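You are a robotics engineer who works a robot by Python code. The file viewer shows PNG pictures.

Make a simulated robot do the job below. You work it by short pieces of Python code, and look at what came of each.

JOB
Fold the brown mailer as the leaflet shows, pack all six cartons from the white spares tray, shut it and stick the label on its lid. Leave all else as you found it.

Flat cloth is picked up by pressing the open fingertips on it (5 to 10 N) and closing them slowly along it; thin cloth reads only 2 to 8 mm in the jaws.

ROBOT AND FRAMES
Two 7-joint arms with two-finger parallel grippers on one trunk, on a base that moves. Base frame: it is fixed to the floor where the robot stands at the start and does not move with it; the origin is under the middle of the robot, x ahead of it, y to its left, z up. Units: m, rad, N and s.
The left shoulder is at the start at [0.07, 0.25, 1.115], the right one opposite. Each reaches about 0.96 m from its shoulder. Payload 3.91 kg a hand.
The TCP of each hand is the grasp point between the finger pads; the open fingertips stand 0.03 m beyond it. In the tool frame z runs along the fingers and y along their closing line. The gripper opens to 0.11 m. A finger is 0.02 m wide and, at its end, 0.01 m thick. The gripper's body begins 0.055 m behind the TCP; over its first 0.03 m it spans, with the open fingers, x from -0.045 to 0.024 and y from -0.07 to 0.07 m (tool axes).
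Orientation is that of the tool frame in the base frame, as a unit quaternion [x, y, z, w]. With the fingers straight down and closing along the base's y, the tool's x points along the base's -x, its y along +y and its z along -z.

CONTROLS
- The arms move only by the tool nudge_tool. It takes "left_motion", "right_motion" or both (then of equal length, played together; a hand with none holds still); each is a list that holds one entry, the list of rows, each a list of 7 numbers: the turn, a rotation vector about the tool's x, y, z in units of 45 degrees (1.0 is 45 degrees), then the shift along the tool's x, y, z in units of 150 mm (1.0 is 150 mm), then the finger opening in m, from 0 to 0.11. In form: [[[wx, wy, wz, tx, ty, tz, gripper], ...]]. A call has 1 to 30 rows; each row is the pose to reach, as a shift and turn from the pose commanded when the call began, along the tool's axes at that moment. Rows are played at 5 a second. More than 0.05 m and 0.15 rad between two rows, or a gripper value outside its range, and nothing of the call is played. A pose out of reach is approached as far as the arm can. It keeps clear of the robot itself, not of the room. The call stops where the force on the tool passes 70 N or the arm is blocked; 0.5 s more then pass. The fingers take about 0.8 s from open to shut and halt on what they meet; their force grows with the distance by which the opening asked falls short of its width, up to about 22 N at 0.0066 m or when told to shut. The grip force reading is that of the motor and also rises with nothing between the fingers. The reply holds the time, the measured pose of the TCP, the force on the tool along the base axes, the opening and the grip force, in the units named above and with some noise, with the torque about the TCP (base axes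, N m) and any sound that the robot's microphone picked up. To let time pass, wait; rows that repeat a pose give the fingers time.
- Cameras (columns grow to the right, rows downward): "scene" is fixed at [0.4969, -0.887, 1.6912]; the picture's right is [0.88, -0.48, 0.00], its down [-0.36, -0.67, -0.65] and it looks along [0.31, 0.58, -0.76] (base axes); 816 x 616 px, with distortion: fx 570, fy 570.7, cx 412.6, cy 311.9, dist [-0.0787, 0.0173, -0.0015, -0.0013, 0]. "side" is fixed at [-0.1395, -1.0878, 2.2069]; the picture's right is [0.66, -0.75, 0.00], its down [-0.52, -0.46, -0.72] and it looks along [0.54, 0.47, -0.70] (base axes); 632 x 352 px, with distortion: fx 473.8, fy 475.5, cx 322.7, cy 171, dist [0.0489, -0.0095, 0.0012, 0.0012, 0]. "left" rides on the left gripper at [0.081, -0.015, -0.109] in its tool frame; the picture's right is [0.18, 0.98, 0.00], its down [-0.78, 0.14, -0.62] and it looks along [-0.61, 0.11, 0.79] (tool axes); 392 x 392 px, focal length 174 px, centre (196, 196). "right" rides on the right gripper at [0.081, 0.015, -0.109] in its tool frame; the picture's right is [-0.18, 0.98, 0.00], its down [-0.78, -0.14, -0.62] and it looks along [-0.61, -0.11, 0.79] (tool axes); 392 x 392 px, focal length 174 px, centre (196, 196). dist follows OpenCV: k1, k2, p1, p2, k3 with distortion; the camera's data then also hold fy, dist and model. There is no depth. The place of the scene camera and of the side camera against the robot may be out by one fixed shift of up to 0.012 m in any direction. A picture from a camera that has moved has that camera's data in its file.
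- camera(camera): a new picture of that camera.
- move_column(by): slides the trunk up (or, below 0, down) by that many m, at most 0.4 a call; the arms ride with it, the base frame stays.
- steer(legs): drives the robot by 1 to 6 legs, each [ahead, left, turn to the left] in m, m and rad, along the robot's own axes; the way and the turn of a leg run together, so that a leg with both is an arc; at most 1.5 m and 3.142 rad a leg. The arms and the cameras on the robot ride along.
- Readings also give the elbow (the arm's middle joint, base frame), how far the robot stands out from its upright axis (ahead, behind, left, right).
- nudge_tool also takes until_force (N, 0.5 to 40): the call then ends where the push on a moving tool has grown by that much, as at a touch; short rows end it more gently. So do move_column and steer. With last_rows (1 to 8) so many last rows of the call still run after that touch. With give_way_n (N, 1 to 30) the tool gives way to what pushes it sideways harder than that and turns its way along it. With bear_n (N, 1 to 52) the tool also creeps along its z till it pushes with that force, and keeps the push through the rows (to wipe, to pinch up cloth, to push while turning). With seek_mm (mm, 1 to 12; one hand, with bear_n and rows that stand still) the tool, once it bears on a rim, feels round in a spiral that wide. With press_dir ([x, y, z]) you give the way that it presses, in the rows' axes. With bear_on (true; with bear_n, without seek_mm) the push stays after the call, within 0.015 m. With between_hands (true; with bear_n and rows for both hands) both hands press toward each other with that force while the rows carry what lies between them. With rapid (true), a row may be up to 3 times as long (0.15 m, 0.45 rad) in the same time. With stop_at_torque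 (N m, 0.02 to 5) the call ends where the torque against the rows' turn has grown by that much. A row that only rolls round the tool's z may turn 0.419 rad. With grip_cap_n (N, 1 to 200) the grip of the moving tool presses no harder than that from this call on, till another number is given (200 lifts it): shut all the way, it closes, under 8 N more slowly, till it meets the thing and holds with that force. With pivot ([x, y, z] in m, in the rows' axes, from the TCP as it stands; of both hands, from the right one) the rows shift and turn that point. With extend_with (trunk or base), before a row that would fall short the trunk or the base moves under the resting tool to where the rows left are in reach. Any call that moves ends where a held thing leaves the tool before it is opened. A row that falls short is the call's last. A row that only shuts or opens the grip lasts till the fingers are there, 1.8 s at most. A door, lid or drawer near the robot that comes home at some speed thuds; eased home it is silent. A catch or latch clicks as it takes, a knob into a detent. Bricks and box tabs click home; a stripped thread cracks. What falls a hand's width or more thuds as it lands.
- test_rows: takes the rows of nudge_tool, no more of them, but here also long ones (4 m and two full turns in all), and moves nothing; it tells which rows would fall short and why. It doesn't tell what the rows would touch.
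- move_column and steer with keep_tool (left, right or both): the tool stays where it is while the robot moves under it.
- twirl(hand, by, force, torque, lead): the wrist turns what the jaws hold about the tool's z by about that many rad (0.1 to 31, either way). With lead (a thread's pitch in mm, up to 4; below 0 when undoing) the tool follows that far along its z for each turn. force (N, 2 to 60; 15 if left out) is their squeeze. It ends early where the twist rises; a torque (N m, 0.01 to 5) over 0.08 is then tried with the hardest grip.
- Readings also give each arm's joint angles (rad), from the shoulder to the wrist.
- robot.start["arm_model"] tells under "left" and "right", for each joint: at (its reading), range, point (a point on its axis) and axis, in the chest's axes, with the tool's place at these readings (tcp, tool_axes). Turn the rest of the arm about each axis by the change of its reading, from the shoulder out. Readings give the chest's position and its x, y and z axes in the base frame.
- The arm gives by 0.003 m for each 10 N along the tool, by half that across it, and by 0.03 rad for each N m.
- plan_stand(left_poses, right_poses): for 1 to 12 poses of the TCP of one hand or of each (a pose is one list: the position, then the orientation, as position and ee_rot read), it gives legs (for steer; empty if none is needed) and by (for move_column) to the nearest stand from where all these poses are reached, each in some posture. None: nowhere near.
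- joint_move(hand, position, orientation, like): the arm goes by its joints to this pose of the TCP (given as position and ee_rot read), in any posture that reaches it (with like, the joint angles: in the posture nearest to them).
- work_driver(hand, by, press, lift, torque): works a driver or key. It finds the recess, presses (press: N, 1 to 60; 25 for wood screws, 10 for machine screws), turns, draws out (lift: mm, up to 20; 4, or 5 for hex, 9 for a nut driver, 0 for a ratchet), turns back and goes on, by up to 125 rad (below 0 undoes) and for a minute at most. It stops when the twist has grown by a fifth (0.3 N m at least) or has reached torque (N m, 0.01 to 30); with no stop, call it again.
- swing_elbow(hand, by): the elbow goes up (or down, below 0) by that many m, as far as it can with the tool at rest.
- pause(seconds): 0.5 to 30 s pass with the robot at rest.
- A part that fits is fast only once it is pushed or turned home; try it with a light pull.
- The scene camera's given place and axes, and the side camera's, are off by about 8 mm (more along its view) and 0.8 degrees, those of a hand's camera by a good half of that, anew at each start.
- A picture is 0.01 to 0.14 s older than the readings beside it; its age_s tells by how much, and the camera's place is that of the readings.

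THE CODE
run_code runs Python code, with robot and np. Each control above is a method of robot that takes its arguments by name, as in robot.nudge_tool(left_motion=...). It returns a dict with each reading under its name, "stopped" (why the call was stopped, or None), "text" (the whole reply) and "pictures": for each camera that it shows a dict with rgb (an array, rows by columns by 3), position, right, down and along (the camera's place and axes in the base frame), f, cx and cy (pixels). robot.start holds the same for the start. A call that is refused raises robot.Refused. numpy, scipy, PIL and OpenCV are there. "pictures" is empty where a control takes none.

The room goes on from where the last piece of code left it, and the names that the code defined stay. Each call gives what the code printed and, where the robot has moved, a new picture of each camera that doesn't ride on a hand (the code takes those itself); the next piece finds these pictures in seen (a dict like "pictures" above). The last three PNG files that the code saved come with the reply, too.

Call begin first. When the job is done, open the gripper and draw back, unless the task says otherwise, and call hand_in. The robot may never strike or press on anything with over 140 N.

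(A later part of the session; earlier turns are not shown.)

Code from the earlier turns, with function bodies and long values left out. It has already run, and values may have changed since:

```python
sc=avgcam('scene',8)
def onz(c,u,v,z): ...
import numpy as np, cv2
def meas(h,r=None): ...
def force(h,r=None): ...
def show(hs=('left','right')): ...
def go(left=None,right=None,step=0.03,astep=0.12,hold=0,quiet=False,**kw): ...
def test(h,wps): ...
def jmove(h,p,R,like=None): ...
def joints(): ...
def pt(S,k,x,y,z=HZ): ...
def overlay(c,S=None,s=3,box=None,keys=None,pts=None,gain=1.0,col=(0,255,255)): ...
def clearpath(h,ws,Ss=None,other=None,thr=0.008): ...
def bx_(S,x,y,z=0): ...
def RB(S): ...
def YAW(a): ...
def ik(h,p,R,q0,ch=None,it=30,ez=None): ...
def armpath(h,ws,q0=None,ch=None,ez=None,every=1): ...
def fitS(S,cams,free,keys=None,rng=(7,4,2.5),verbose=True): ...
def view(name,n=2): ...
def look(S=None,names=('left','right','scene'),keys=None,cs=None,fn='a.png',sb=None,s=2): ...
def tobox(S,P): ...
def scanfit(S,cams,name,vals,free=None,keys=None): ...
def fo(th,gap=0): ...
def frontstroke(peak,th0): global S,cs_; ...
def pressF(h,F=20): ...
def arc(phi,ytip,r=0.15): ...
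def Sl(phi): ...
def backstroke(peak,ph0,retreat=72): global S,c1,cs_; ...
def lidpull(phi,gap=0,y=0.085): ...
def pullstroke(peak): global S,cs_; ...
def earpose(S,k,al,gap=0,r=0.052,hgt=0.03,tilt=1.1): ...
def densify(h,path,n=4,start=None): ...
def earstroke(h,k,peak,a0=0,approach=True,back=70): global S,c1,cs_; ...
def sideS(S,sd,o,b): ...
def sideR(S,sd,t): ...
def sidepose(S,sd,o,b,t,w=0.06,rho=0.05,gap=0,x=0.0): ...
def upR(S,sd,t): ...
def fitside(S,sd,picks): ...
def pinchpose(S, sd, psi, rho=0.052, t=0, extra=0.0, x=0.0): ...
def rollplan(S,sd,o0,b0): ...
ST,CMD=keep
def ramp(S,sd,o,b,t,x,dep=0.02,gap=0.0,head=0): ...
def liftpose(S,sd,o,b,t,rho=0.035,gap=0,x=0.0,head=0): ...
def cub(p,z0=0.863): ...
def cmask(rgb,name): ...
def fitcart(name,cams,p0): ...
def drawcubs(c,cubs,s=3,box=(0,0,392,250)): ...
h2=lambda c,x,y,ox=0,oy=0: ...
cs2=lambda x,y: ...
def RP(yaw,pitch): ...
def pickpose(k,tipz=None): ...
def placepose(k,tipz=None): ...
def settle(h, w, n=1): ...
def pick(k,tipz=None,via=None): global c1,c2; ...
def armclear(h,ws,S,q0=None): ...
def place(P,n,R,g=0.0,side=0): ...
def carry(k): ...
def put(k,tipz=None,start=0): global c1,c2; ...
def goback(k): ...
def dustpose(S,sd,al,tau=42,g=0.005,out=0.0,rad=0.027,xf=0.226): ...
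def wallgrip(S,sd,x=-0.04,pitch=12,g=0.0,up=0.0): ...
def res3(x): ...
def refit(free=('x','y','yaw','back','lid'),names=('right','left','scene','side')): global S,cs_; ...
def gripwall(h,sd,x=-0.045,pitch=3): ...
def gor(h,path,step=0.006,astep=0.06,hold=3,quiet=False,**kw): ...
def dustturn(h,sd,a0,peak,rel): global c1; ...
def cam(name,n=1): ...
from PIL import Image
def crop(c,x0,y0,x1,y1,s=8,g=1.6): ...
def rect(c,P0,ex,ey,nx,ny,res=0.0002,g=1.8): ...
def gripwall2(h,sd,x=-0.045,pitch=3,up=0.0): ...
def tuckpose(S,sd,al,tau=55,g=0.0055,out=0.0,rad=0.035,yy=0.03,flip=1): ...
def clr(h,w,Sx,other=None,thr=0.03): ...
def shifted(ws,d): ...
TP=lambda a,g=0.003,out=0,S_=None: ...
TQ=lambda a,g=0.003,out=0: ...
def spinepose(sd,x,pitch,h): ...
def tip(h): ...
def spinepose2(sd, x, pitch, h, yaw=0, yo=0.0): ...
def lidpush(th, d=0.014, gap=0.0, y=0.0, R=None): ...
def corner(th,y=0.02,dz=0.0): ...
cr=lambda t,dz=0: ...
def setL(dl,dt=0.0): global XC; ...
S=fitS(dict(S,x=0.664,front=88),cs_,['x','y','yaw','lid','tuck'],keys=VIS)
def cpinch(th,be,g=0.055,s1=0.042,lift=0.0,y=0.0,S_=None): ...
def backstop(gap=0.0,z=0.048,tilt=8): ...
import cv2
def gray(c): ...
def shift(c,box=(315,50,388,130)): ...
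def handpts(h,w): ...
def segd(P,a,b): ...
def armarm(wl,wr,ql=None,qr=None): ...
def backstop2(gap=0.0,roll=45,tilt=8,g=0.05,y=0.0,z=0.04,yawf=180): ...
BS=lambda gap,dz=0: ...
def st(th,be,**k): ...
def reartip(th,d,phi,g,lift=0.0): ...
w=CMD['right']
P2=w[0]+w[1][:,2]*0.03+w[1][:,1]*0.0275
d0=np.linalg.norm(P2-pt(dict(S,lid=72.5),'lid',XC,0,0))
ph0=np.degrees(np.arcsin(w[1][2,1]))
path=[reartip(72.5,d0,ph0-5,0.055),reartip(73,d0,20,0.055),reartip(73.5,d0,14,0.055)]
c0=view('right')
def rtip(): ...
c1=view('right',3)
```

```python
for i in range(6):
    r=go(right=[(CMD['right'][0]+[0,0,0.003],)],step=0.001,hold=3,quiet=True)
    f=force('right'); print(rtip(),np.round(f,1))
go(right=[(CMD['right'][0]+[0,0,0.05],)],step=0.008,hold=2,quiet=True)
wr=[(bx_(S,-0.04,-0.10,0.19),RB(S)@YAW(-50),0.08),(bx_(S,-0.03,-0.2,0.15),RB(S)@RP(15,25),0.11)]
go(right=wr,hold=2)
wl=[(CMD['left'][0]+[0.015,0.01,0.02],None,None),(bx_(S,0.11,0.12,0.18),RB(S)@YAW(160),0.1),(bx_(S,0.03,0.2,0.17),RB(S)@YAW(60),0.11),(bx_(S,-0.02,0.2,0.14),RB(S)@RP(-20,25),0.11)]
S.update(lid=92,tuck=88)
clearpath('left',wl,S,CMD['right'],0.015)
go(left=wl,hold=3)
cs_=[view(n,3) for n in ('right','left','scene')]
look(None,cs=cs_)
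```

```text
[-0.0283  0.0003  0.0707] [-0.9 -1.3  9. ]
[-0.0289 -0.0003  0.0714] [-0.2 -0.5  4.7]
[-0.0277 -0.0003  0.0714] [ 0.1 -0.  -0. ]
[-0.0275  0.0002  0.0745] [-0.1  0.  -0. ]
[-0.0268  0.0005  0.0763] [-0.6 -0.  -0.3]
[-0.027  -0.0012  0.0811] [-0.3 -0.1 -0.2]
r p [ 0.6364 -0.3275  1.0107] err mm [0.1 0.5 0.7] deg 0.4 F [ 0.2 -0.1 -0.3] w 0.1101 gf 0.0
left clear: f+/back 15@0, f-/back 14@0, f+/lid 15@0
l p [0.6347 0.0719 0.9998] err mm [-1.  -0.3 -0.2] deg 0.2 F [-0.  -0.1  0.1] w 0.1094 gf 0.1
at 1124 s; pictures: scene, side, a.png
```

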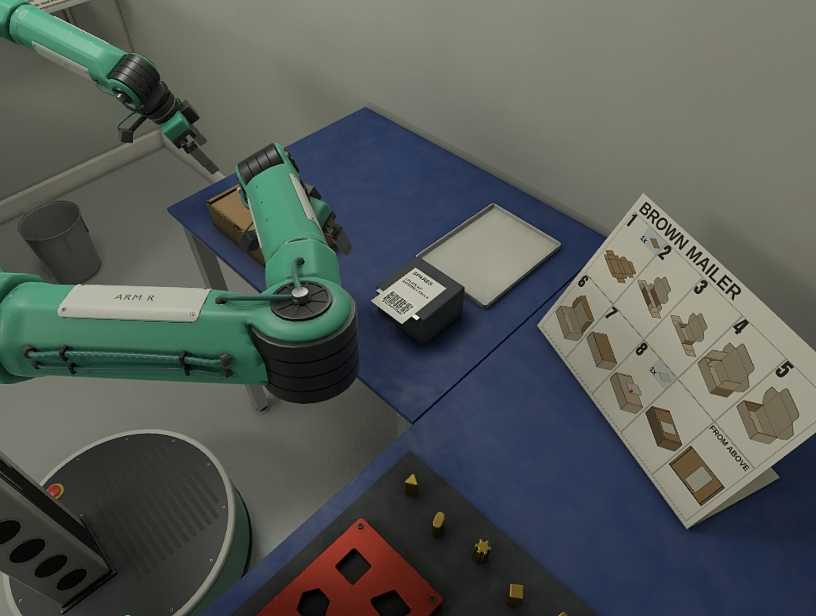

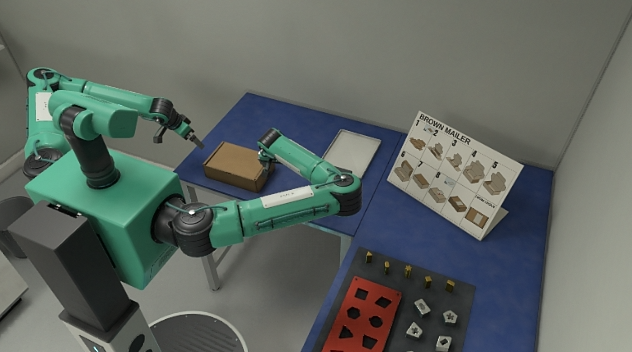

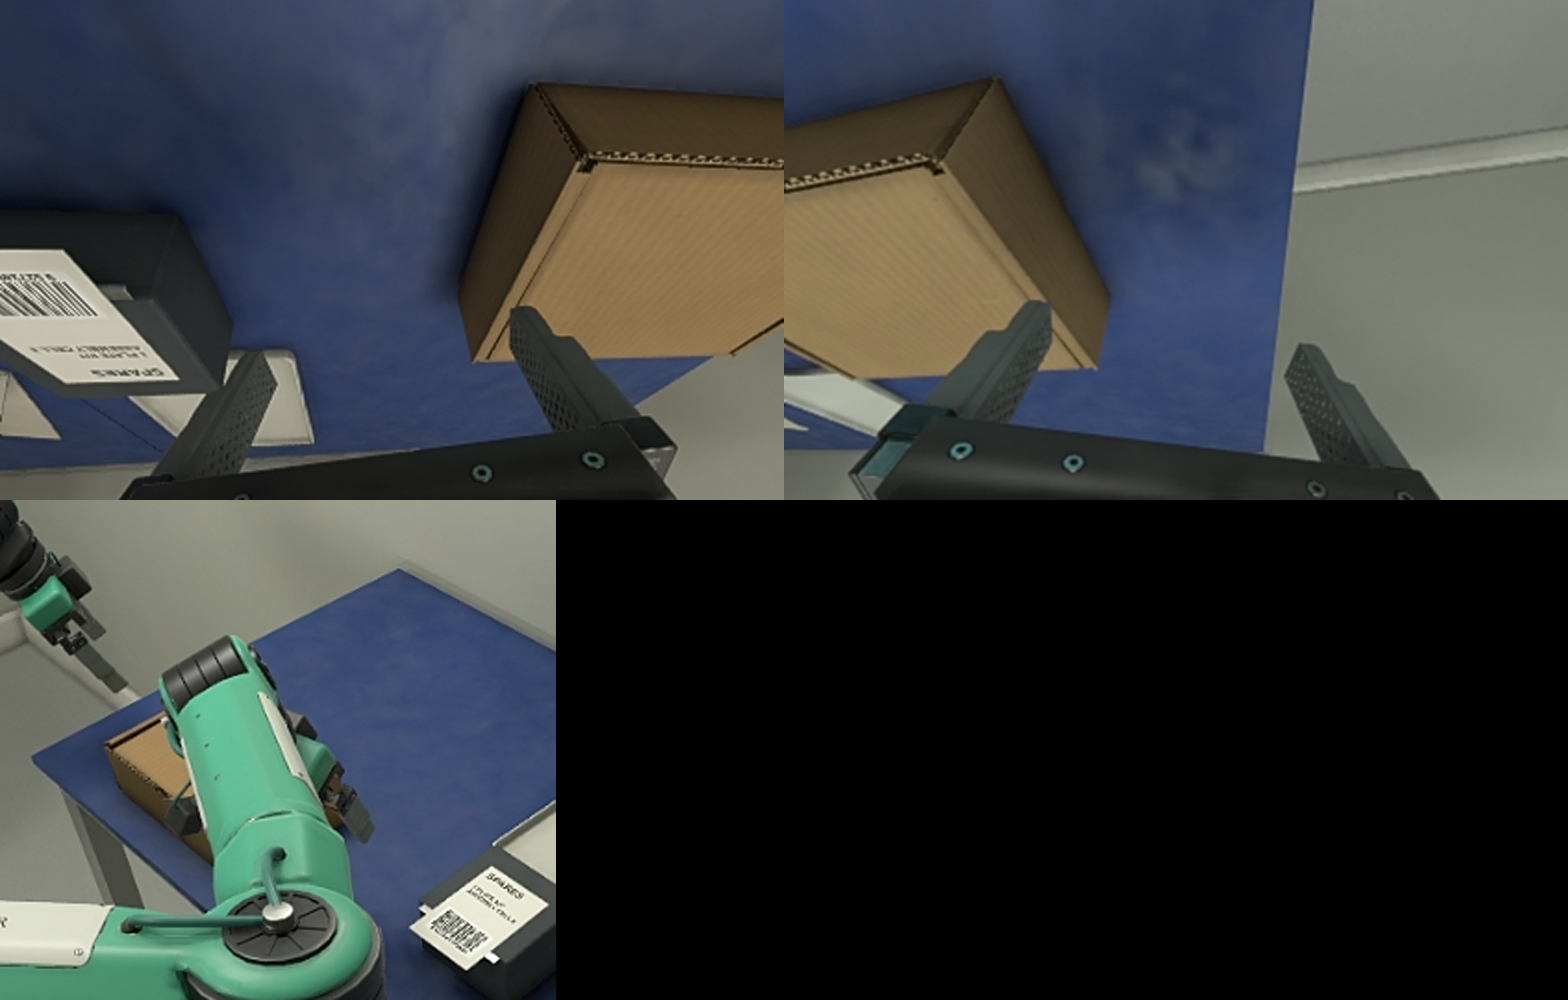

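```python
c=view('scene',8)
src=np.float32([[643,194],[816+28,352+18],[688,527],[538,326]])
img=c['rgb'].astype(np.float32)
a=np.array(crop(c,590,330,760,520,8,1.3))
Image.fromarray(a).save('a.png')
Image.fromarray(np.array(crop(c,360,240,480,350,10,1.2))).save('b.png')
```

```text
at 1124 s; pictures: a.png, b.png
```

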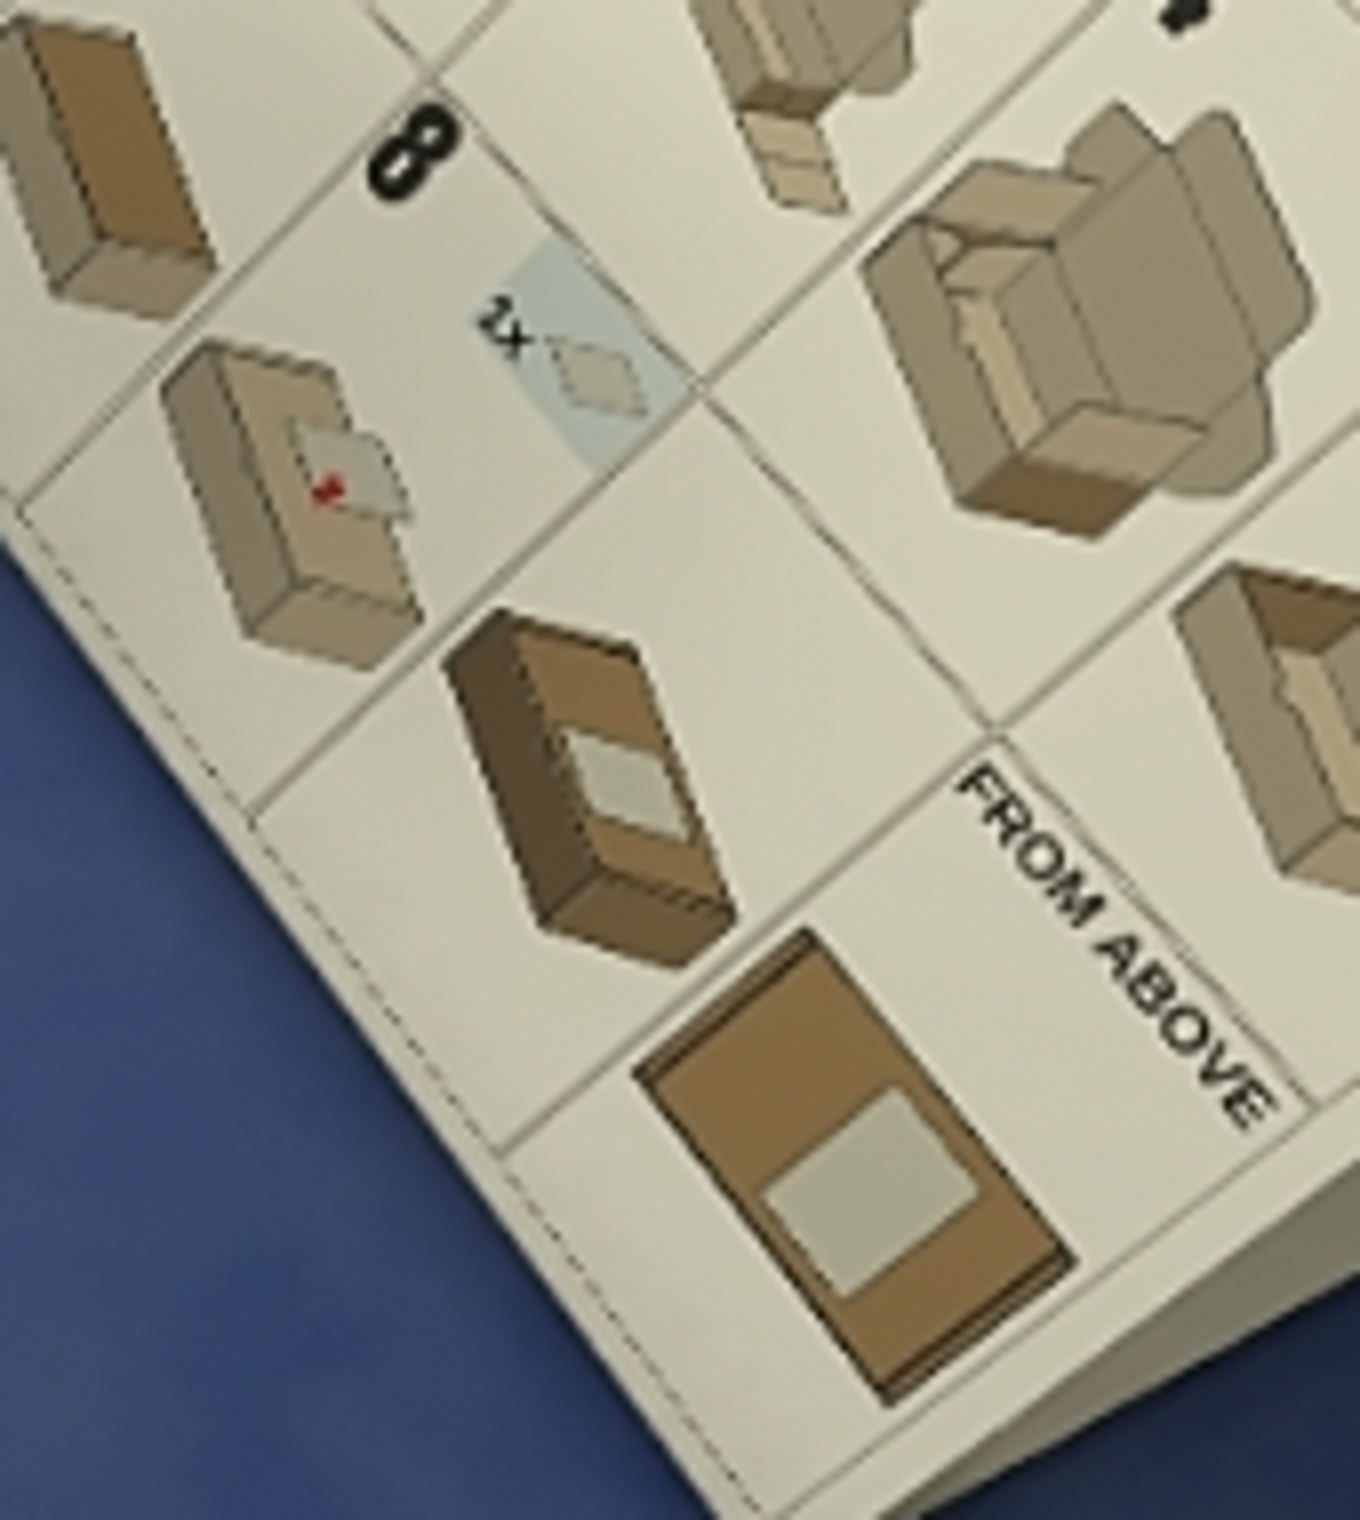

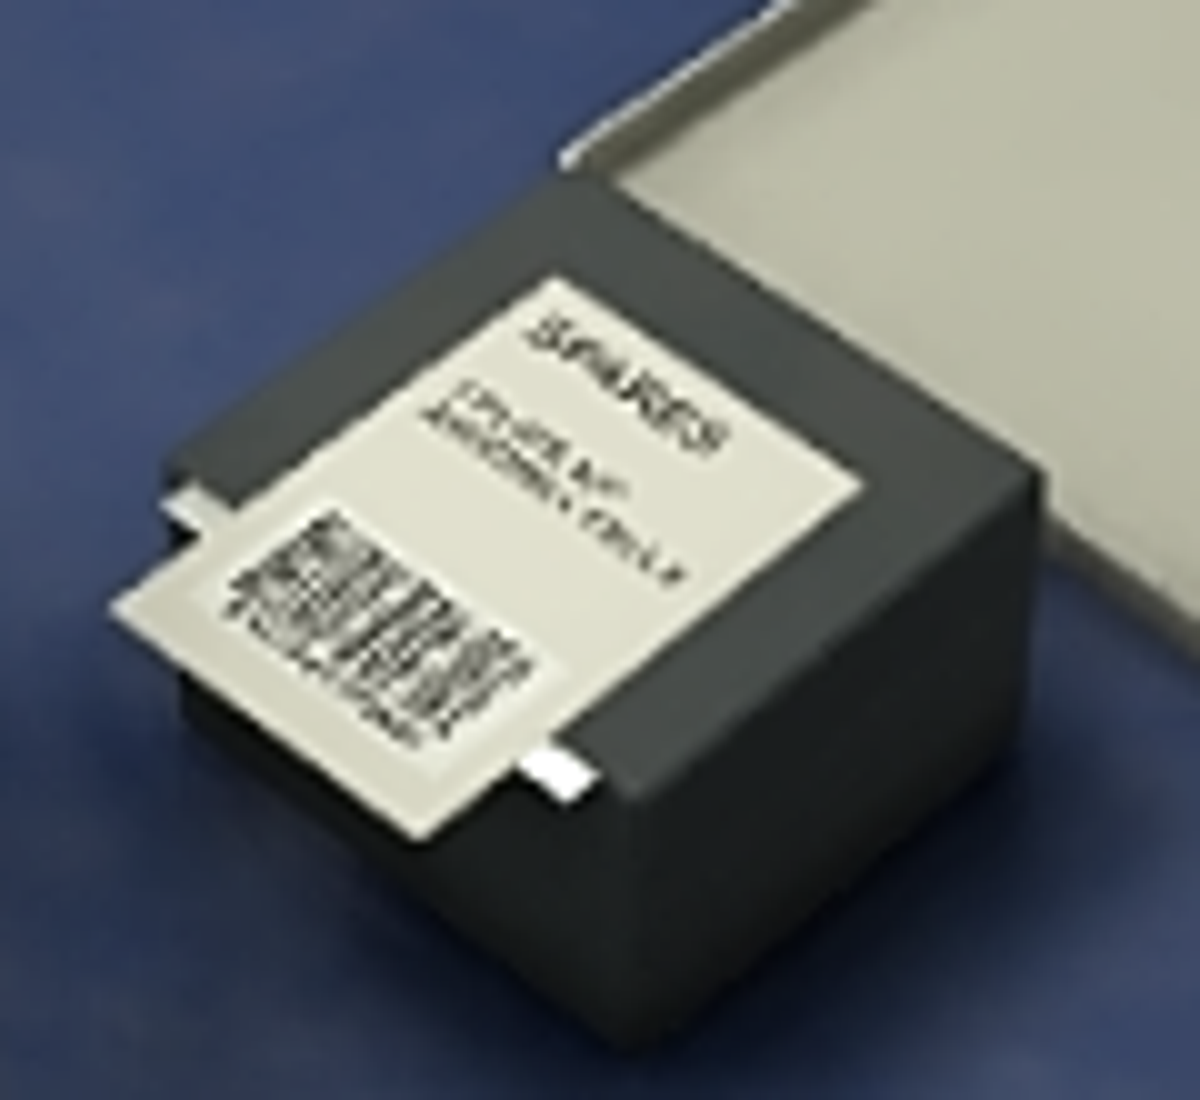

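```python
Hm=cv2.getPerspectiveTransform(np.float32([[806,925],[1079,1260],[889,1408],[632,1072]]),np.float32([[0.076,0.118],[0.076,-0.118],[-0.076,-0.118],[-0.076,0.118]]))
Lc=cv2.perspectiveTransform(np.float32([[[895,1087],[980,1193],[843,1298],[762,1192]]]),Hm)[0]; print(np.round(Lc,4),Lc.mean(0))
S.update(x=0.657,lid=93,tuck=88)
S=fitS(S,cs_+[view('side')],['x','y','yaw'],keys=['front','back','oL','oR'])
wr=[(np.array([0.60,-0.42,1.06]),RP(0,10),0.11),(np.array([0.645,-0.52,1.02]),RP(0,10),0.11)]
armpath('right',wr); joints()
look(S,cs=cs_[:2],keys=['front','back','oL','oR','lid'])
```

```text
[[ 0.0547  0.0154]
 [ 0.0544 -0.0583]
 [-0.0562 -0.0566]
 [-0.0558  0.017 ]] [-0.0008 -0.0206]
fit n=111 med=0.32 x=0.6593 y=-0.1300 yaw=1.8(0.1)
0 [ 1.7   1.01 -1.72  1.99 -1.67  1.41 -2.16] elb [ 0.34 -0.71  1.27]  
1 [ 1.64  1.1  -1.75  1.78 -1.68  1.31 -2.46] elb [ 0.31 -0.73  1.25]  
l q [1.758, 0.869, -1.995, 2.028, -1.965, 0.993, -2.155] elbow [0.393 0.41  1.285]
r q [1.583, 0.871, -1.742, 2.023, -1.995, 1.15, -2.175] elbow [ 0.388 -0.675  1.241]
chest [ 0.053 -0.129  1.242] base [ 0.049 -0.13 ] head -0.3
at 1124 s; pictures: a.png
```

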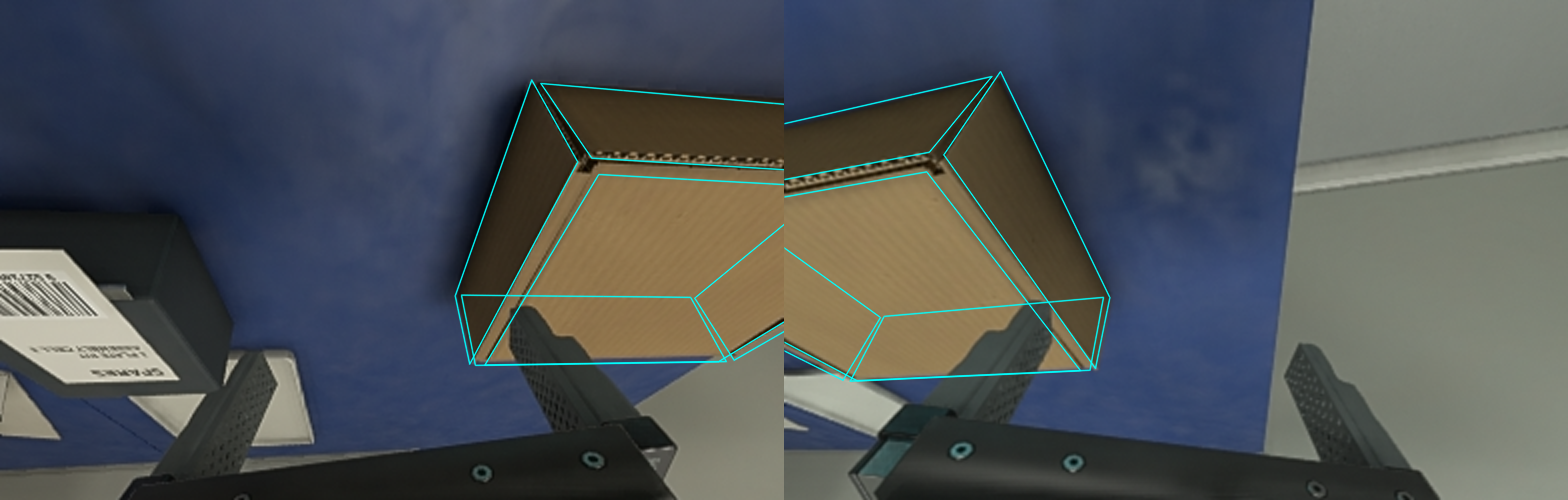

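```python
go(right=[(np.array([0.62,-0.40,1.05]),RP(0,10),0.11),(np.array([0.68,-0.44,1.02]),RP(0,10),0.11)],hold=3); d1=view('right',4)
go(right=[(np.array([0.66,-0.55,1.02]),RP(10,15),0.11)],hold=3); d2=view('right',4)
go(right=[(np.array([0.60,-0.51,1.0]),RP(5,38),0.11)],hold=3); d3=view('right',4)
joints()
Image.fromarray(np.vstack([np.hstack([np.array(crop(d,60,20,330,250,3,1.1)) for d in (d1,d2)]),np.hstack([np.array(crop(d3,60,20,330,250,3,1.1)),np.array(crop(d3,60,20,330,250,3,2.6))])])).save('a.png')
```

```text
r p [ 0.6793 -0.4395  1.0222] err mm [-0.7  0.5  2.2] deg 0.1 F [ 0.5  0.1 -0. ] w 0.1101 gf 0.0
r p [ 0.6592 -0.5501  1.0211] err mm [-0.8 -0.1  1.1] deg 0.3 F [-0.1 -0.2  0.1] w 0.1101 gf 0.0
r p [ 0.5998 -0.5097  1.0014] err mm [-0.2  0.3  1.4] deg 0.4 F [-0.1  0.4 -0.2] w 0.1101 gf 0.1
l q [1.765, 0.864, -2.009, 2.025, -1.965, 0.984, -2.152] elbow [0.39  0.411 1.288]
r q [1.466, 1.356, -1.724, 2.154, -2.265, 0.911, -2.189] elbow [ 0.216 -0.765  1.23 ]
chest [ 0.052 -0.129  1.244] base [ 0.049 -0.13 ] head -0.3
at 1130 s; pictures: scene, side, a.png
```

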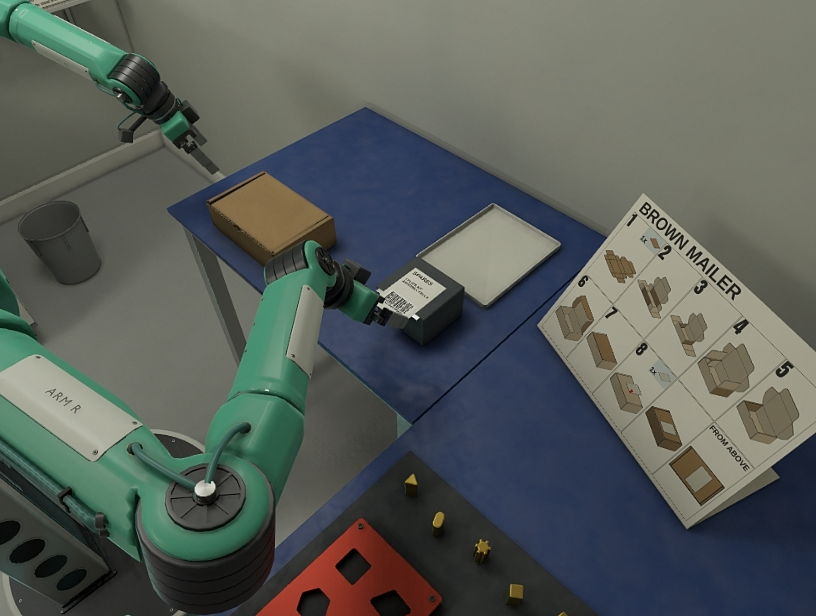

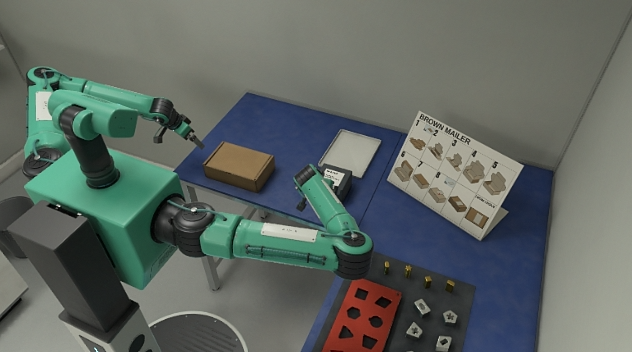

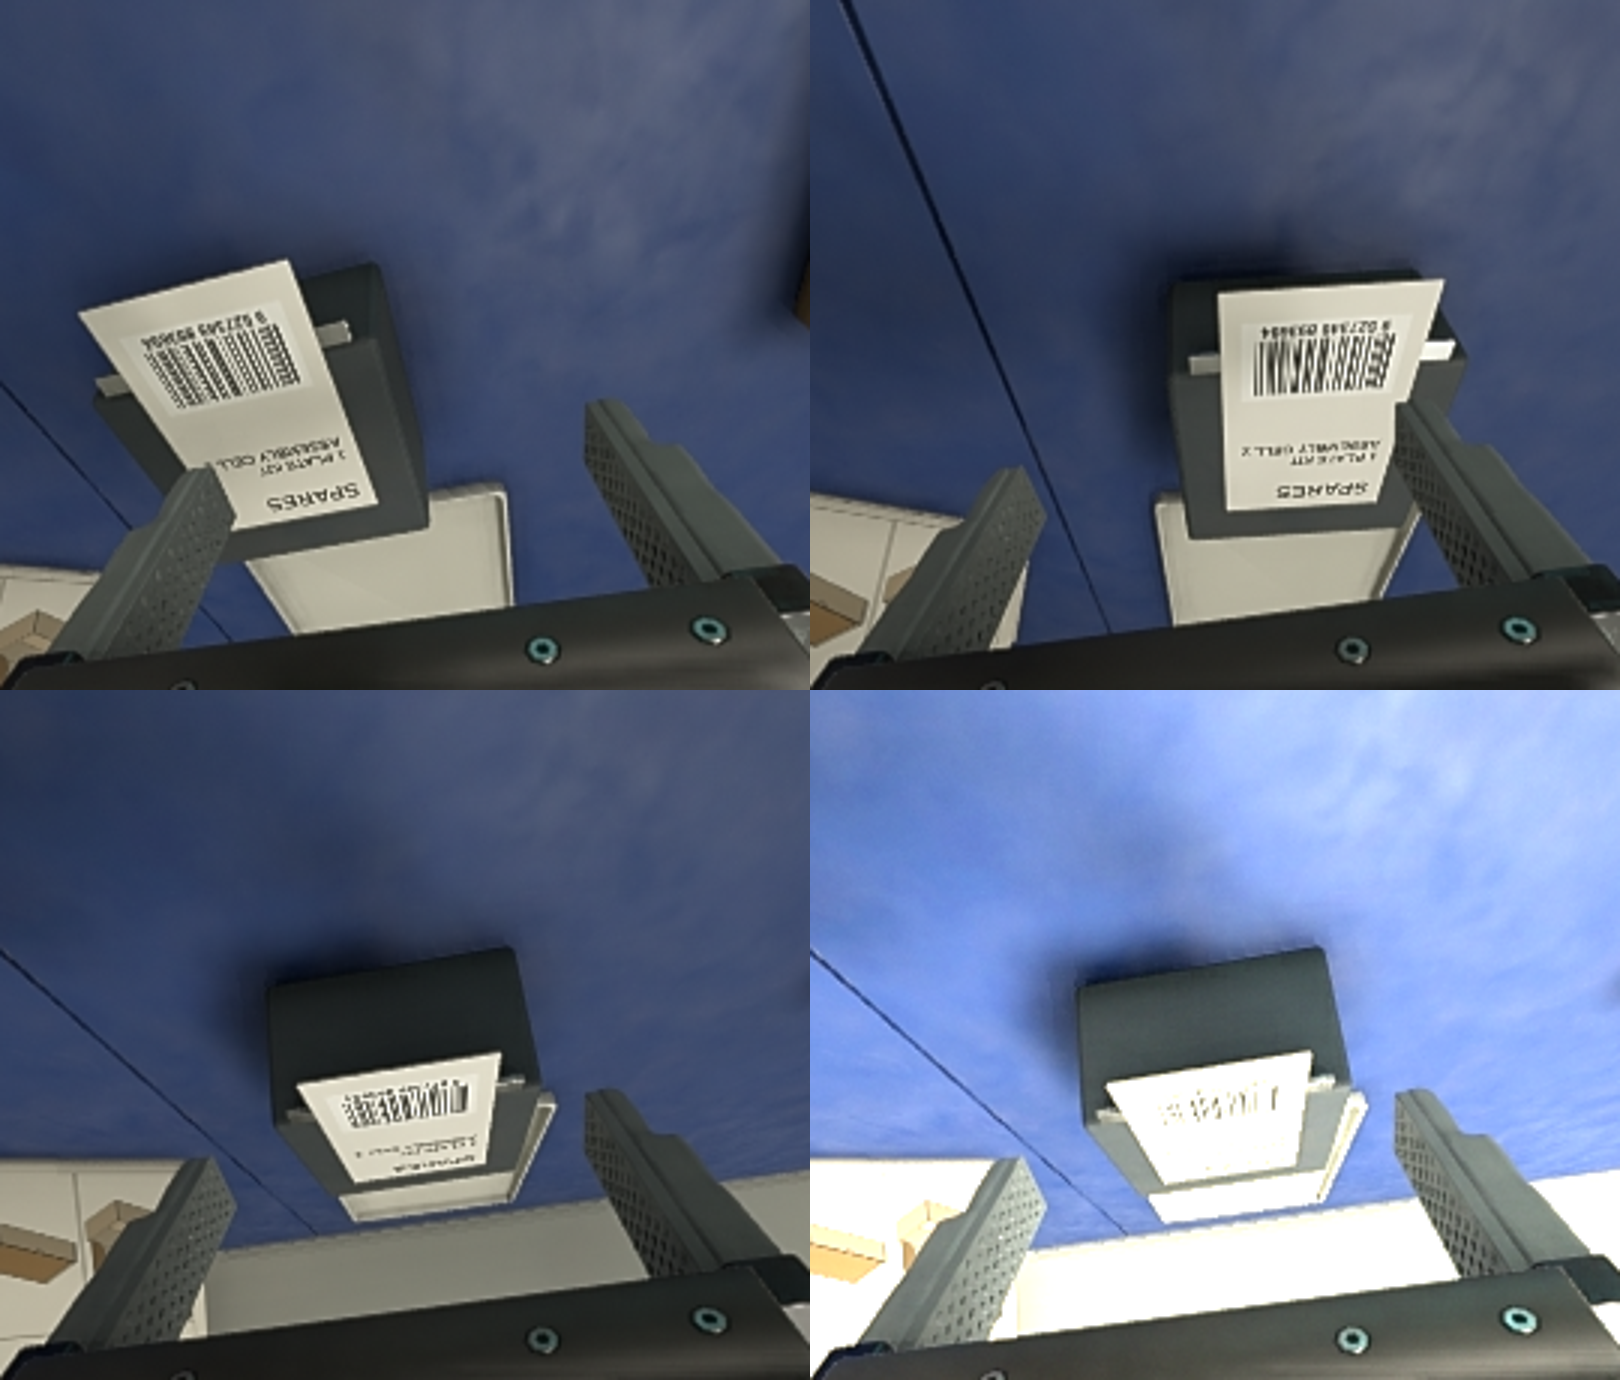

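```python
q=lambda X,Y:(60+(X+0.5)/3-0.5,20+(Y+0.5)/3-0.5)
def tri2(obs):
    A=np.zeros((3,3)); b=np.zeros(3); rays=[]
    for c,p in obs:
        P1=onz(c,p,0.9); P1=np.array(P1).reshape(-1)[:3]; P2=np.array(onz(c,p,0.95)).reshape(-1)[:3]; d=(P1-P2)/np.linalg.norm(P1-P2)
        M=np.eye(3)-np.outer(d,d); A+=M; b+=M@P1; rays.append((M,P1))
    X=np.linalg.solve(A,b); return X,[round(1000*np.linalg.norm(M@(X-P)),1) for M,P in rays]
LB={}
for k,o in dict(FL=[(d1,q(289,260)),(d2,q(636,279)),(d3,q(501,363))],FR=[(d1,q(79,312)),(d2,q(408,293)),(d3,q(297,394))],RL=[(d1,q(378,503)),(d2,q(567,502)),(d3,q(483,481))],RR=[(d2,q(417,510)),(d3,q(357,493))],bL=[(d1,q(347,321)),(d2,q(642,340)),(d3,q(524,387))],bR=[(d1,q(95,379)),(d2,q(378,355)),(d3,q(287,421))]).items():
    X,e=tri2(o); LB[k]=X; print(k,np.round(X,4),e)
sc=seen['scene'] if False else view('scene')
for p in ((412,423),(412,451),(412,484),(438,523),(483,550),(362,519),(238,616)):
    print(p,np.round(onz(sc,p,0.865),3))
```

```text
Traceback (most recent call last):
  File "code151", line 10, in <module>
    X,e=tri2(o); LB[k]=X; print(k,np.round(X,4),e)
        ~~~~^^^
  File "code151", line 5, in tri2
    P1=onz(c,p,0.9); P1=np.array(P1).reshape(-1)[:3]; P2=np.array(onz(c,p,0.95)).reshape(-1)[:3]; d=(P1-P2)/np.linalg.norm(P1-P2)
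TypeError: onz() missing 1 required positional argument: 'z'
at 1130 s; pictures: none, as the robot has not moved
```

```python
def tri2(obs):
    A=np.zeros((3,3)); b=np.zeros(3); rays=[]
    for c,p in obs:
        P1=np.array(onz(c,p[0],p[1],0.9)).reshape(-1)[:3]; P2=np.array(onz(c,p[0],p[1],0.95)).reshape(-1)[:3]; d=(P1-P2)/np.linalg.norm(P1-P2)
        M=np.eye(3)-np.outer(d,d); A+=M; b+=M@P1; rays.append((M,P1))
    X=np.linalg.solve(A,b); return X,[round(float(1000*np.linalg.norm(M@(X-P))),1) for M,P in rays]
LB={}
for k,o in dict(FL=[(d1,q(289,260)),(d2,q(636,279)),(d3,q(501,363))],FR=[(d1,q(79,312)),(d2,q(408,293)),(d3,q(297,394))],RL=[(d1,q(378,503)),(d2,q(567,502)),(d3,q(483,481))],RR=[(d2,q(417,510)),(d3,q(357,493))],bL=[(d1,q(347,321)),(d2,q(642,340)),(d3,q(524,387))],bR=[(d1,q(95,379)),(d2,q(378,355)),(d3,q(287,421))]).items():
    X,e=tri2(o); LB[k]=X; print(k,np.round(X,4),e)
sc=view('scene')
for p in ((412,423),(412,451),(412,484),(438,523),(483,550),(362,519),(238,616)):
    print(p,np.round(onz(sc,p[0],p[1],0.865),3))
def LV(head,down=0,cam='L'):
    h=np.radians(head); d=np.radians(down)
    z=np.array([np.cos(h)*np.cos(d),np.sin(h)*np.cos(d),-np.sin(d)]); x=np.array([-np.sin(h),np.cos(h),0])*(1 if cam=='L' else -1)
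    return np.column_stack([x,np.cross(z,x),z])
rng=np.random.default_rng(0); LIM=np.array(robot.start['arm_model']['right']['range'])
def sols(h,p,R,n=60):
    out=[]
    for i in range(n):
        q0=LIM[:,0]+rng.random(7)*(LIM[:,1]-LIM[:,0]); q0[3]=1.5; q0[0]=rng.uniform(0,1.8); q0[1]=rng.uniform(0,1.2); q0[2]=rng.uniform(-1.8,0.5)
        q_,e,pts=ik(h,p,R,q0); q_=q_.copy(); q_[[4,6]]=(q_[[4,6]]+np.pi)%(2*np.pi)-np.pi
        m=min((q_-LIM[:,0]).min(),(LIM[:,1]-q_).min())
        if np.max(e)<0.002 and m>0.15: out.append((q_,pts[3],m))
    return out
for nm,p,R in (('pick',np.array([0.628,-0.505,0.935]),LV(2)),('place',np.array([0.59,-0.152,0.948]),LV(2,8))):
    o=sols('right',p,R); o.sort(key=lambda s:s[1][2])
    print(nm)
    for s_ in o[::max(1,len(o)//14)]: print(np.round(s_[0],2),np.round(s_[1],2),round(s_[2],2))
```

```text
FL [ 0.6409 -0.4669  0.934 ] [0.4, 0.8, 0.5]
FR [ 0.6442 -0.5428  0.9342] [0.3, 0.8, 0.6]
RL [ 0.751  -0.4631  0.9387] [2.1, 1.6, 2.2]
RR [ 0.7545 -0.5373  0.937 ] [1.1, 1.1]
bL [ 0.6656 -0.4543  0.9311] [0.3, 1.1, 0.9]
bR [ 0.6693 -0.5538  0.9318] [0.5, 0.8, 0.8]
(412, 423) [ 0.553 -0.663  0.865]
(412, 451) [ 0.518 -0.699  0.865]
(412, 484) [ 0.479 -0.739  0.865]
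(438, 523) [ 0.465 -0.808  0.865]
(483, 550) [ 0.482 -0.88   0.865]
(362, 519) [ 0.389 -0.727  0.865]
(238, 616) [ 0.183 -0.713  0.865]
pick
[-0.06 -0.05  0.4   1.95 -2.15  0.54 -2.52] [ 0.11 -0.37  0.84] 0.35
[-0.05 -0.08  0.42  1.95 -2.14  0.57 -2.56] [ 0.11 -0.36  0.84] 0.32
[-0.   -0.18  0.51  1.95 -2.12  0.66 -2.66] [ 0.13 -0.32  0.85] 0.22
[-0.13  0.17  0.22  1.95  0.81 -0.34  0.99] [ 0.08 -0.45  0.85] 0.56
[-0.15  0.24  0.17  1.95  0.67 -0.28  1.18] [ 0.08 -0.48  0.86] 0.56
[-0.17  0.39  0.07  1.95  0.21 -0.22  1.76] [ 0.07 -0.53  0.88] 0.56
[-0.17  0.42  0.04  1.95  0.06 -0.21  1.94] [ 0.07 -0.54  0.88] 0.56
[-0.17  0.49 -0.01  1.95 -0.24 -0.22  2.28] [ 0.07 -0.57  0.89] 0.56
[-0.16  0.56 -0.07  1.95 -0.49 -0.24  2.59] [ 0.08 -0.59  0.91] 0.41
[-0.13  0.73 -0.21  1.95  2.29  0.36 -0.06] [ 0.09 -0.64  0.94] 0.56
[-0.11  0.79 -0.28  1.95  2.23  0.42  0.06] [ 0.1  -0.66  0.96] 0.56
[ 0.07  1.02 -0.62  1.95 -1.02 -0.64 -2.78] [ 0.14 -0.72  1.03] 0.22
[ 0.17  1.09 -0.77  1.95  2.12  0.72  0.44] [ 0.16 -0.73  1.05] 0.56
[ 0.5   1.18 -1.19  1.95 -1.01 -0.87 -2.57] [ 0.2  -0.74  1.1 ] 0.43
[ 0.64  1.2  -1.37  1.95  2.15  0.92  0.61] [ 0.21 -0.75  1.11] 0.56
[ 0.87  1.2  -1.64  1.95 -0.98 -1.   -2.47] [ 0.24 -0.75  1.14] 0.53
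[ 1.43  1.09 -2.35  1.95  2.25  1.21  0.85] [ 0.3  -0.73  1.2 ] 0.21
place
[-0.    0.01 -0.67  2.   -0.91 -0.83  2.39] [ 0.13 -0.37  0.84] 0.42
[-0.06 -0.06 -0.61  2.   -0.9  -0.75  2.3 ] [ 0.11 -0.34  0.85] 0.34
[ 0.07  0.1  -0.76  2.   -0.9  -0.93  2.49] [ 0.16 -0.41  0.85] 0.5
[-0.12 -0.16 -0.53  2.    2.26  0.66 -0.95] [ 0.09 -0.31  0.85] 0.25
[ 0.16  0.18 -0.86  2.    2.26  1.03 -0.55] [ 0.19 -0.44  0.85] 0.52
[-0.16 -0.22 -0.49  2.    2.28  0.6  -1.04] [ 0.07 -0.28  0.86] 0.18
[ 0.2   0.22 -0.91  2.   -0.87 -1.07  2.63] [ 0.21 -0.45  0.86] 0.37
[ 0.24  0.24 -0.95  2.    2.28  1.11 -0.47] [ 0.22 -0.46  0.87] 0.52
[ 0.26  0.26 -0.98  2.   -0.85 -1.13  2.69] [ 0.23 -0.47  0.87] 0.31
[ 0.29  0.28 -1.01  2.    2.3   1.16 -0.42] [ 0.24 -0.48  0.87] 0.52
[ 0.33  0.3  -1.05  2.   -0.83 -1.19  2.75] [ 0.25 -0.48  0.88] 0.25
[ 0.38  0.32 -1.1   2.   -0.81 -1.23  2.79] [ 0.26 -0.49  0.89] 0.21
[ 0.39  0.33 -1.12  2.   -0.81 -1.25  2.8 ] [ 0.27 -0.49  0.89] 0.2
[ 0.72  0.42 -1.48  2.    2.48  1.48 -0.08] [ 0.36 -0.53  0.96] 0.38
[ 0.89  0.42 -1.66  2.    2.57  1.57  0.06] [ 0.4  -0.53  1.01] 0.3
at 1130 s; pictures: none, as the robot has not moved
```

```python
go(right=[(np.array([0.58,-0.50,1.13]),RP(5,35),0.03)],hold=2)
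hd=np.degrees(np.arctan2((LB['FR']-LB['FL'])[0],-(LB['FR']-LB['FL'])[1])); print('label heading',hd)
RL_=LV(2.3)
pe=np.array([0.60,-0.505,1.10])
ql,e,pts=ik('right',pe,RL_,np.array([0.8,1.1,-1.4,1.95,2.15,0.92,0.61])); print(np.round(ql,2),e,np.round(pts[3],2))
r=jmove('right',pe,RL_,ql); show(); joints()
```

```text
r p [ 0.5796 -0.4978  1.132 ] err mm [-0.4  2.2  2. ] deg 0.1 F [-0.2 -0.1  0.4] w 0.0298 gf 0.0
label heading 2.4650877426517246
[ 0.9   1.44 -1.35  2.29  2.54  0.88  0.36] 3.936267469879847e-06 [ 0.17 -0.78  1.21]
r p [ 0.5998 -0.5059  1.0996] err mm [-0.2 -0.9 -0.4] deg 0.3 F [1.  0.2 0.4] w 0.0298 gf 0.1
l p [0.6365 0.0715 0.9986] err mm [ 0.8 -0.7 -1.4] deg 0.2 F [-0.7  0.8 -0.2] w 0.1094 gf 0.1
r p [ 0.5998 -0.5059  1.0996] err mm [-0.2 -0.9 -0.4] deg 0.3 F [1.  0.2 0.4] w 0.0298 gf 0.1
l q [1.756, 0.862, -2.012, 2.021, -1.976, 0.977, -2.147] elbow [0.392 0.408 1.289]
r q [0.888, 1.445, -1.34, 2.3, 2.541, 0.881, 0.353] elbow [ 0.172 -0.773  1.209]
chest [ 0.052 -0.13   1.249] base [ 0.049 -0.13 ] head -0.3
at 1137 s; pictures: scene, side
```

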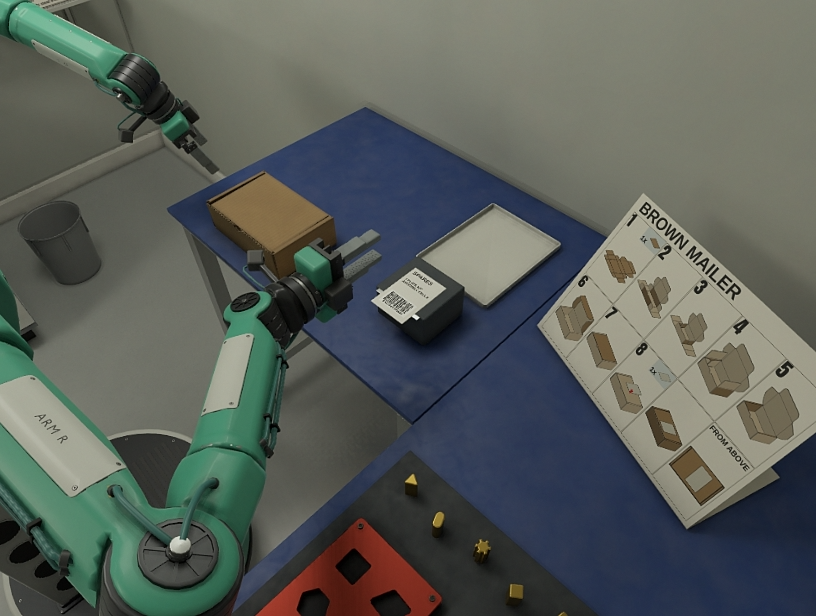

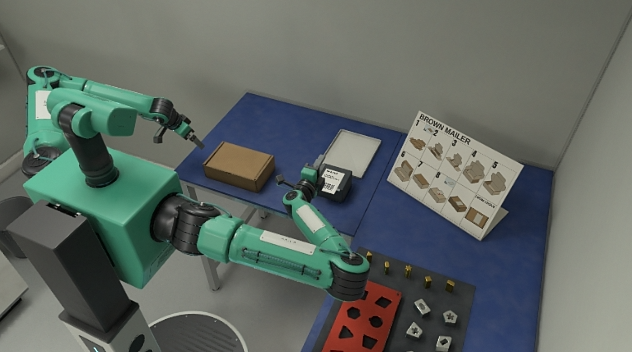

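```python
Fm=(LB['FL']+LB['FR'])/2; Fm[2]=0.9335; ax=RL_[:,2]
def lp(over,dz=0,g=0.022): return (Fm+ax*(over-0.03)+[0,0,dz],RL_,g)
Rpl=LV(S['yaw'],9)
place=(bx_(S,-0.057+0.018,-0.021,0.0845)-Rpl[:,2]*0.03,Rpl,0.0)
path=[lp(-0.03,0.08),lp(-0.03),lp(0.018),lp(0.0,0.03),lp(-0.02,0.07),(np.array([0.60,-0.33,1.01]),RL_,0),(place[0]+[0,0,0.05],Rpl,0),place]
armpath('right',path)
print(clr('right',place,S,None,0.03))
print(test('right',path))
go(right=path[:2],step=0.015,hold=4); joints()
c=view('right',4)
pts=np.array([LB[k] for k in ('FL','FR','RL','RR','bL','bR')])
im=overlay(c,S,4,(100,60,330,260),[],pts,1.3); Image.fromarray(im).save('a.png')
```

```text
0 [ 0.74  1.37 -1.43  2.19  2.25  0.96  0.54] elb [ 0.18 -0.77  1.18]  
1 [ 0.65  1.26 -1.49  2.03  2.08  1.02  0.66] elb [ 0.2  -0.76  1.14]  
2 [ 0.71  1.19 -1.46  1.93  2.13  0.94  0.65] elb [ 0.22 -0.75  1.12]  
3 [ 0.72  1.26 -1.45  2.03  2.18  0.95  0.6 ] elb [ 0.21 -0.76  1.14]  
4 [ 0.75  1.34 -1.44  2.15  2.24  0.95  0.55] elb [ 0.19 -0.77  1.17]  
5 [ 0.78  0.91 -1.45  2.21  2.42  1.27  0.12] elb [ 0.3  -0.69  1.07]  
6 [ 0.81  0.42 -1.46  2.08  2.59  1.55 -0.14] elb [ 0.39 -0.53  0.99]  
7 [ 0.75  0.42 -1.51  1.99  2.51  1.49 -0.05] elb [ 0.37 -0.53  0.98]  
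{'f+/front': 20, 'f-/front': 12, 'F+/front': 17, 'F-/front': 3, 'f+/lid': 12, 'f-/lid': 3, 'F+/lid': 16, 'F-/lid': 2, 'f+/tuck': 17, 'f-/tuck': 8, 'F+/tuck': 17, 'F-/tuck': 3}
every row is in reach
r p [ 0.583  -0.5071  0.9339] err mm [0.4 0.1 0.4] deg 0.4 F [0.1 0.  0.1] w 0.0219 gf 0.1
l q [1.756, 0.862, -2.012, 2.021, -1.977, 0.977, -2.147] elbow [0.392 0.408 1.289]
r q [0.618, 1.267, -1.447, 2.04, 2.082, 1.009, 0.651] elbow [ 0.194 -0.756  1.137]
chest [ 0.052 -0.13   1.249] base [ 0.049 -0.13 ] head -0.3
at 1140 s; pictures: scene, side, a.png
```

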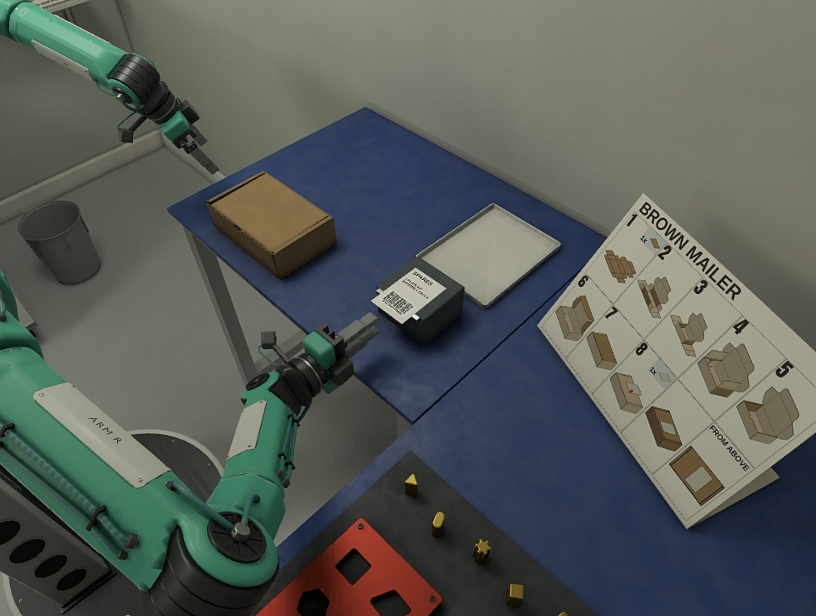

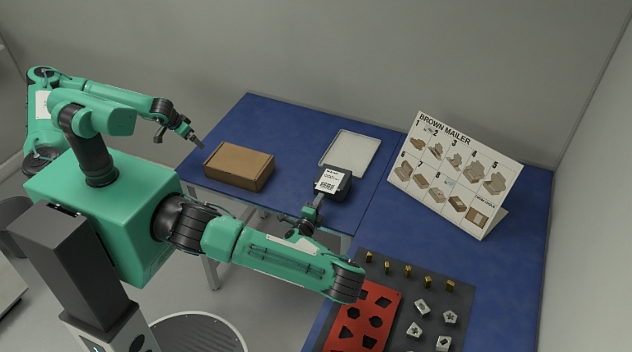

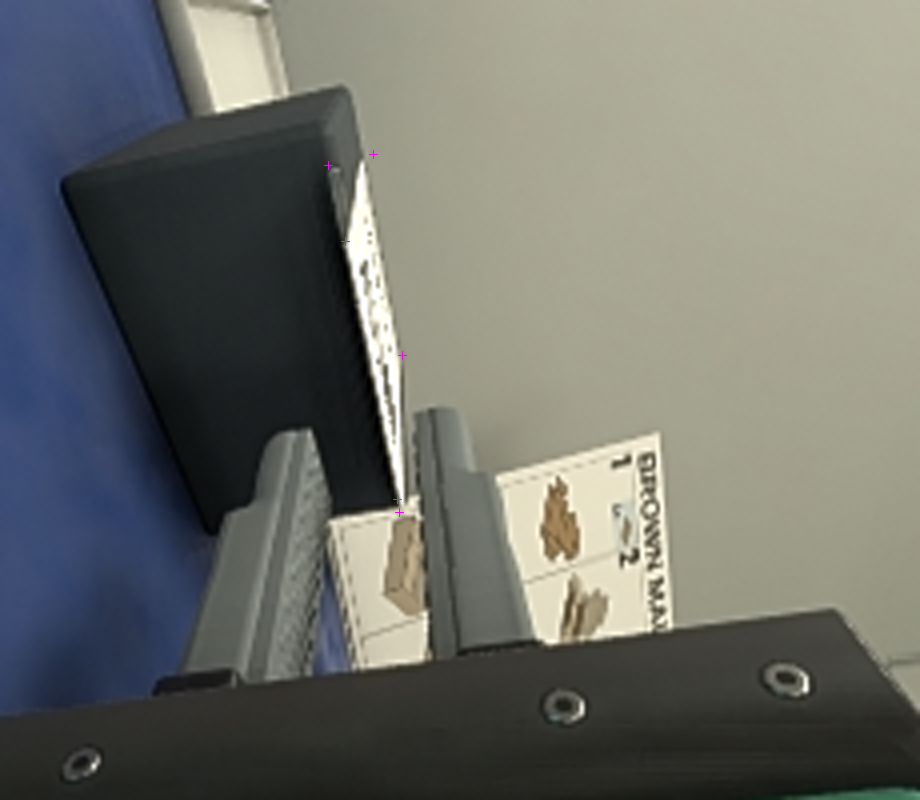

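```python
r=go(right=[lp(0.018)],step=0.004,until_force=2.5,hold=4)
c=view('right',4)
p,R=meas('right')[:2]
tp=np.array([p+R[:,2]*0.03+R[:,0]*0.01+R[:,1]*s for s in (-0.011,0,0.011)])
im=overlay(c,S,7,(140,100,260,240),[],np.vstack([tp,pts[:2]]),1.2); Image.fromarray(im).save('a.png')
```

```text
r p [ 0.6306 -0.5046  0.9335] err mm [0.1 0.7 0. ] deg 0.4 F [ 0.4  0.3 -0.1] w 0.0219 gf 0.1
at 1144 s; pictures: scene, side, a.png
```

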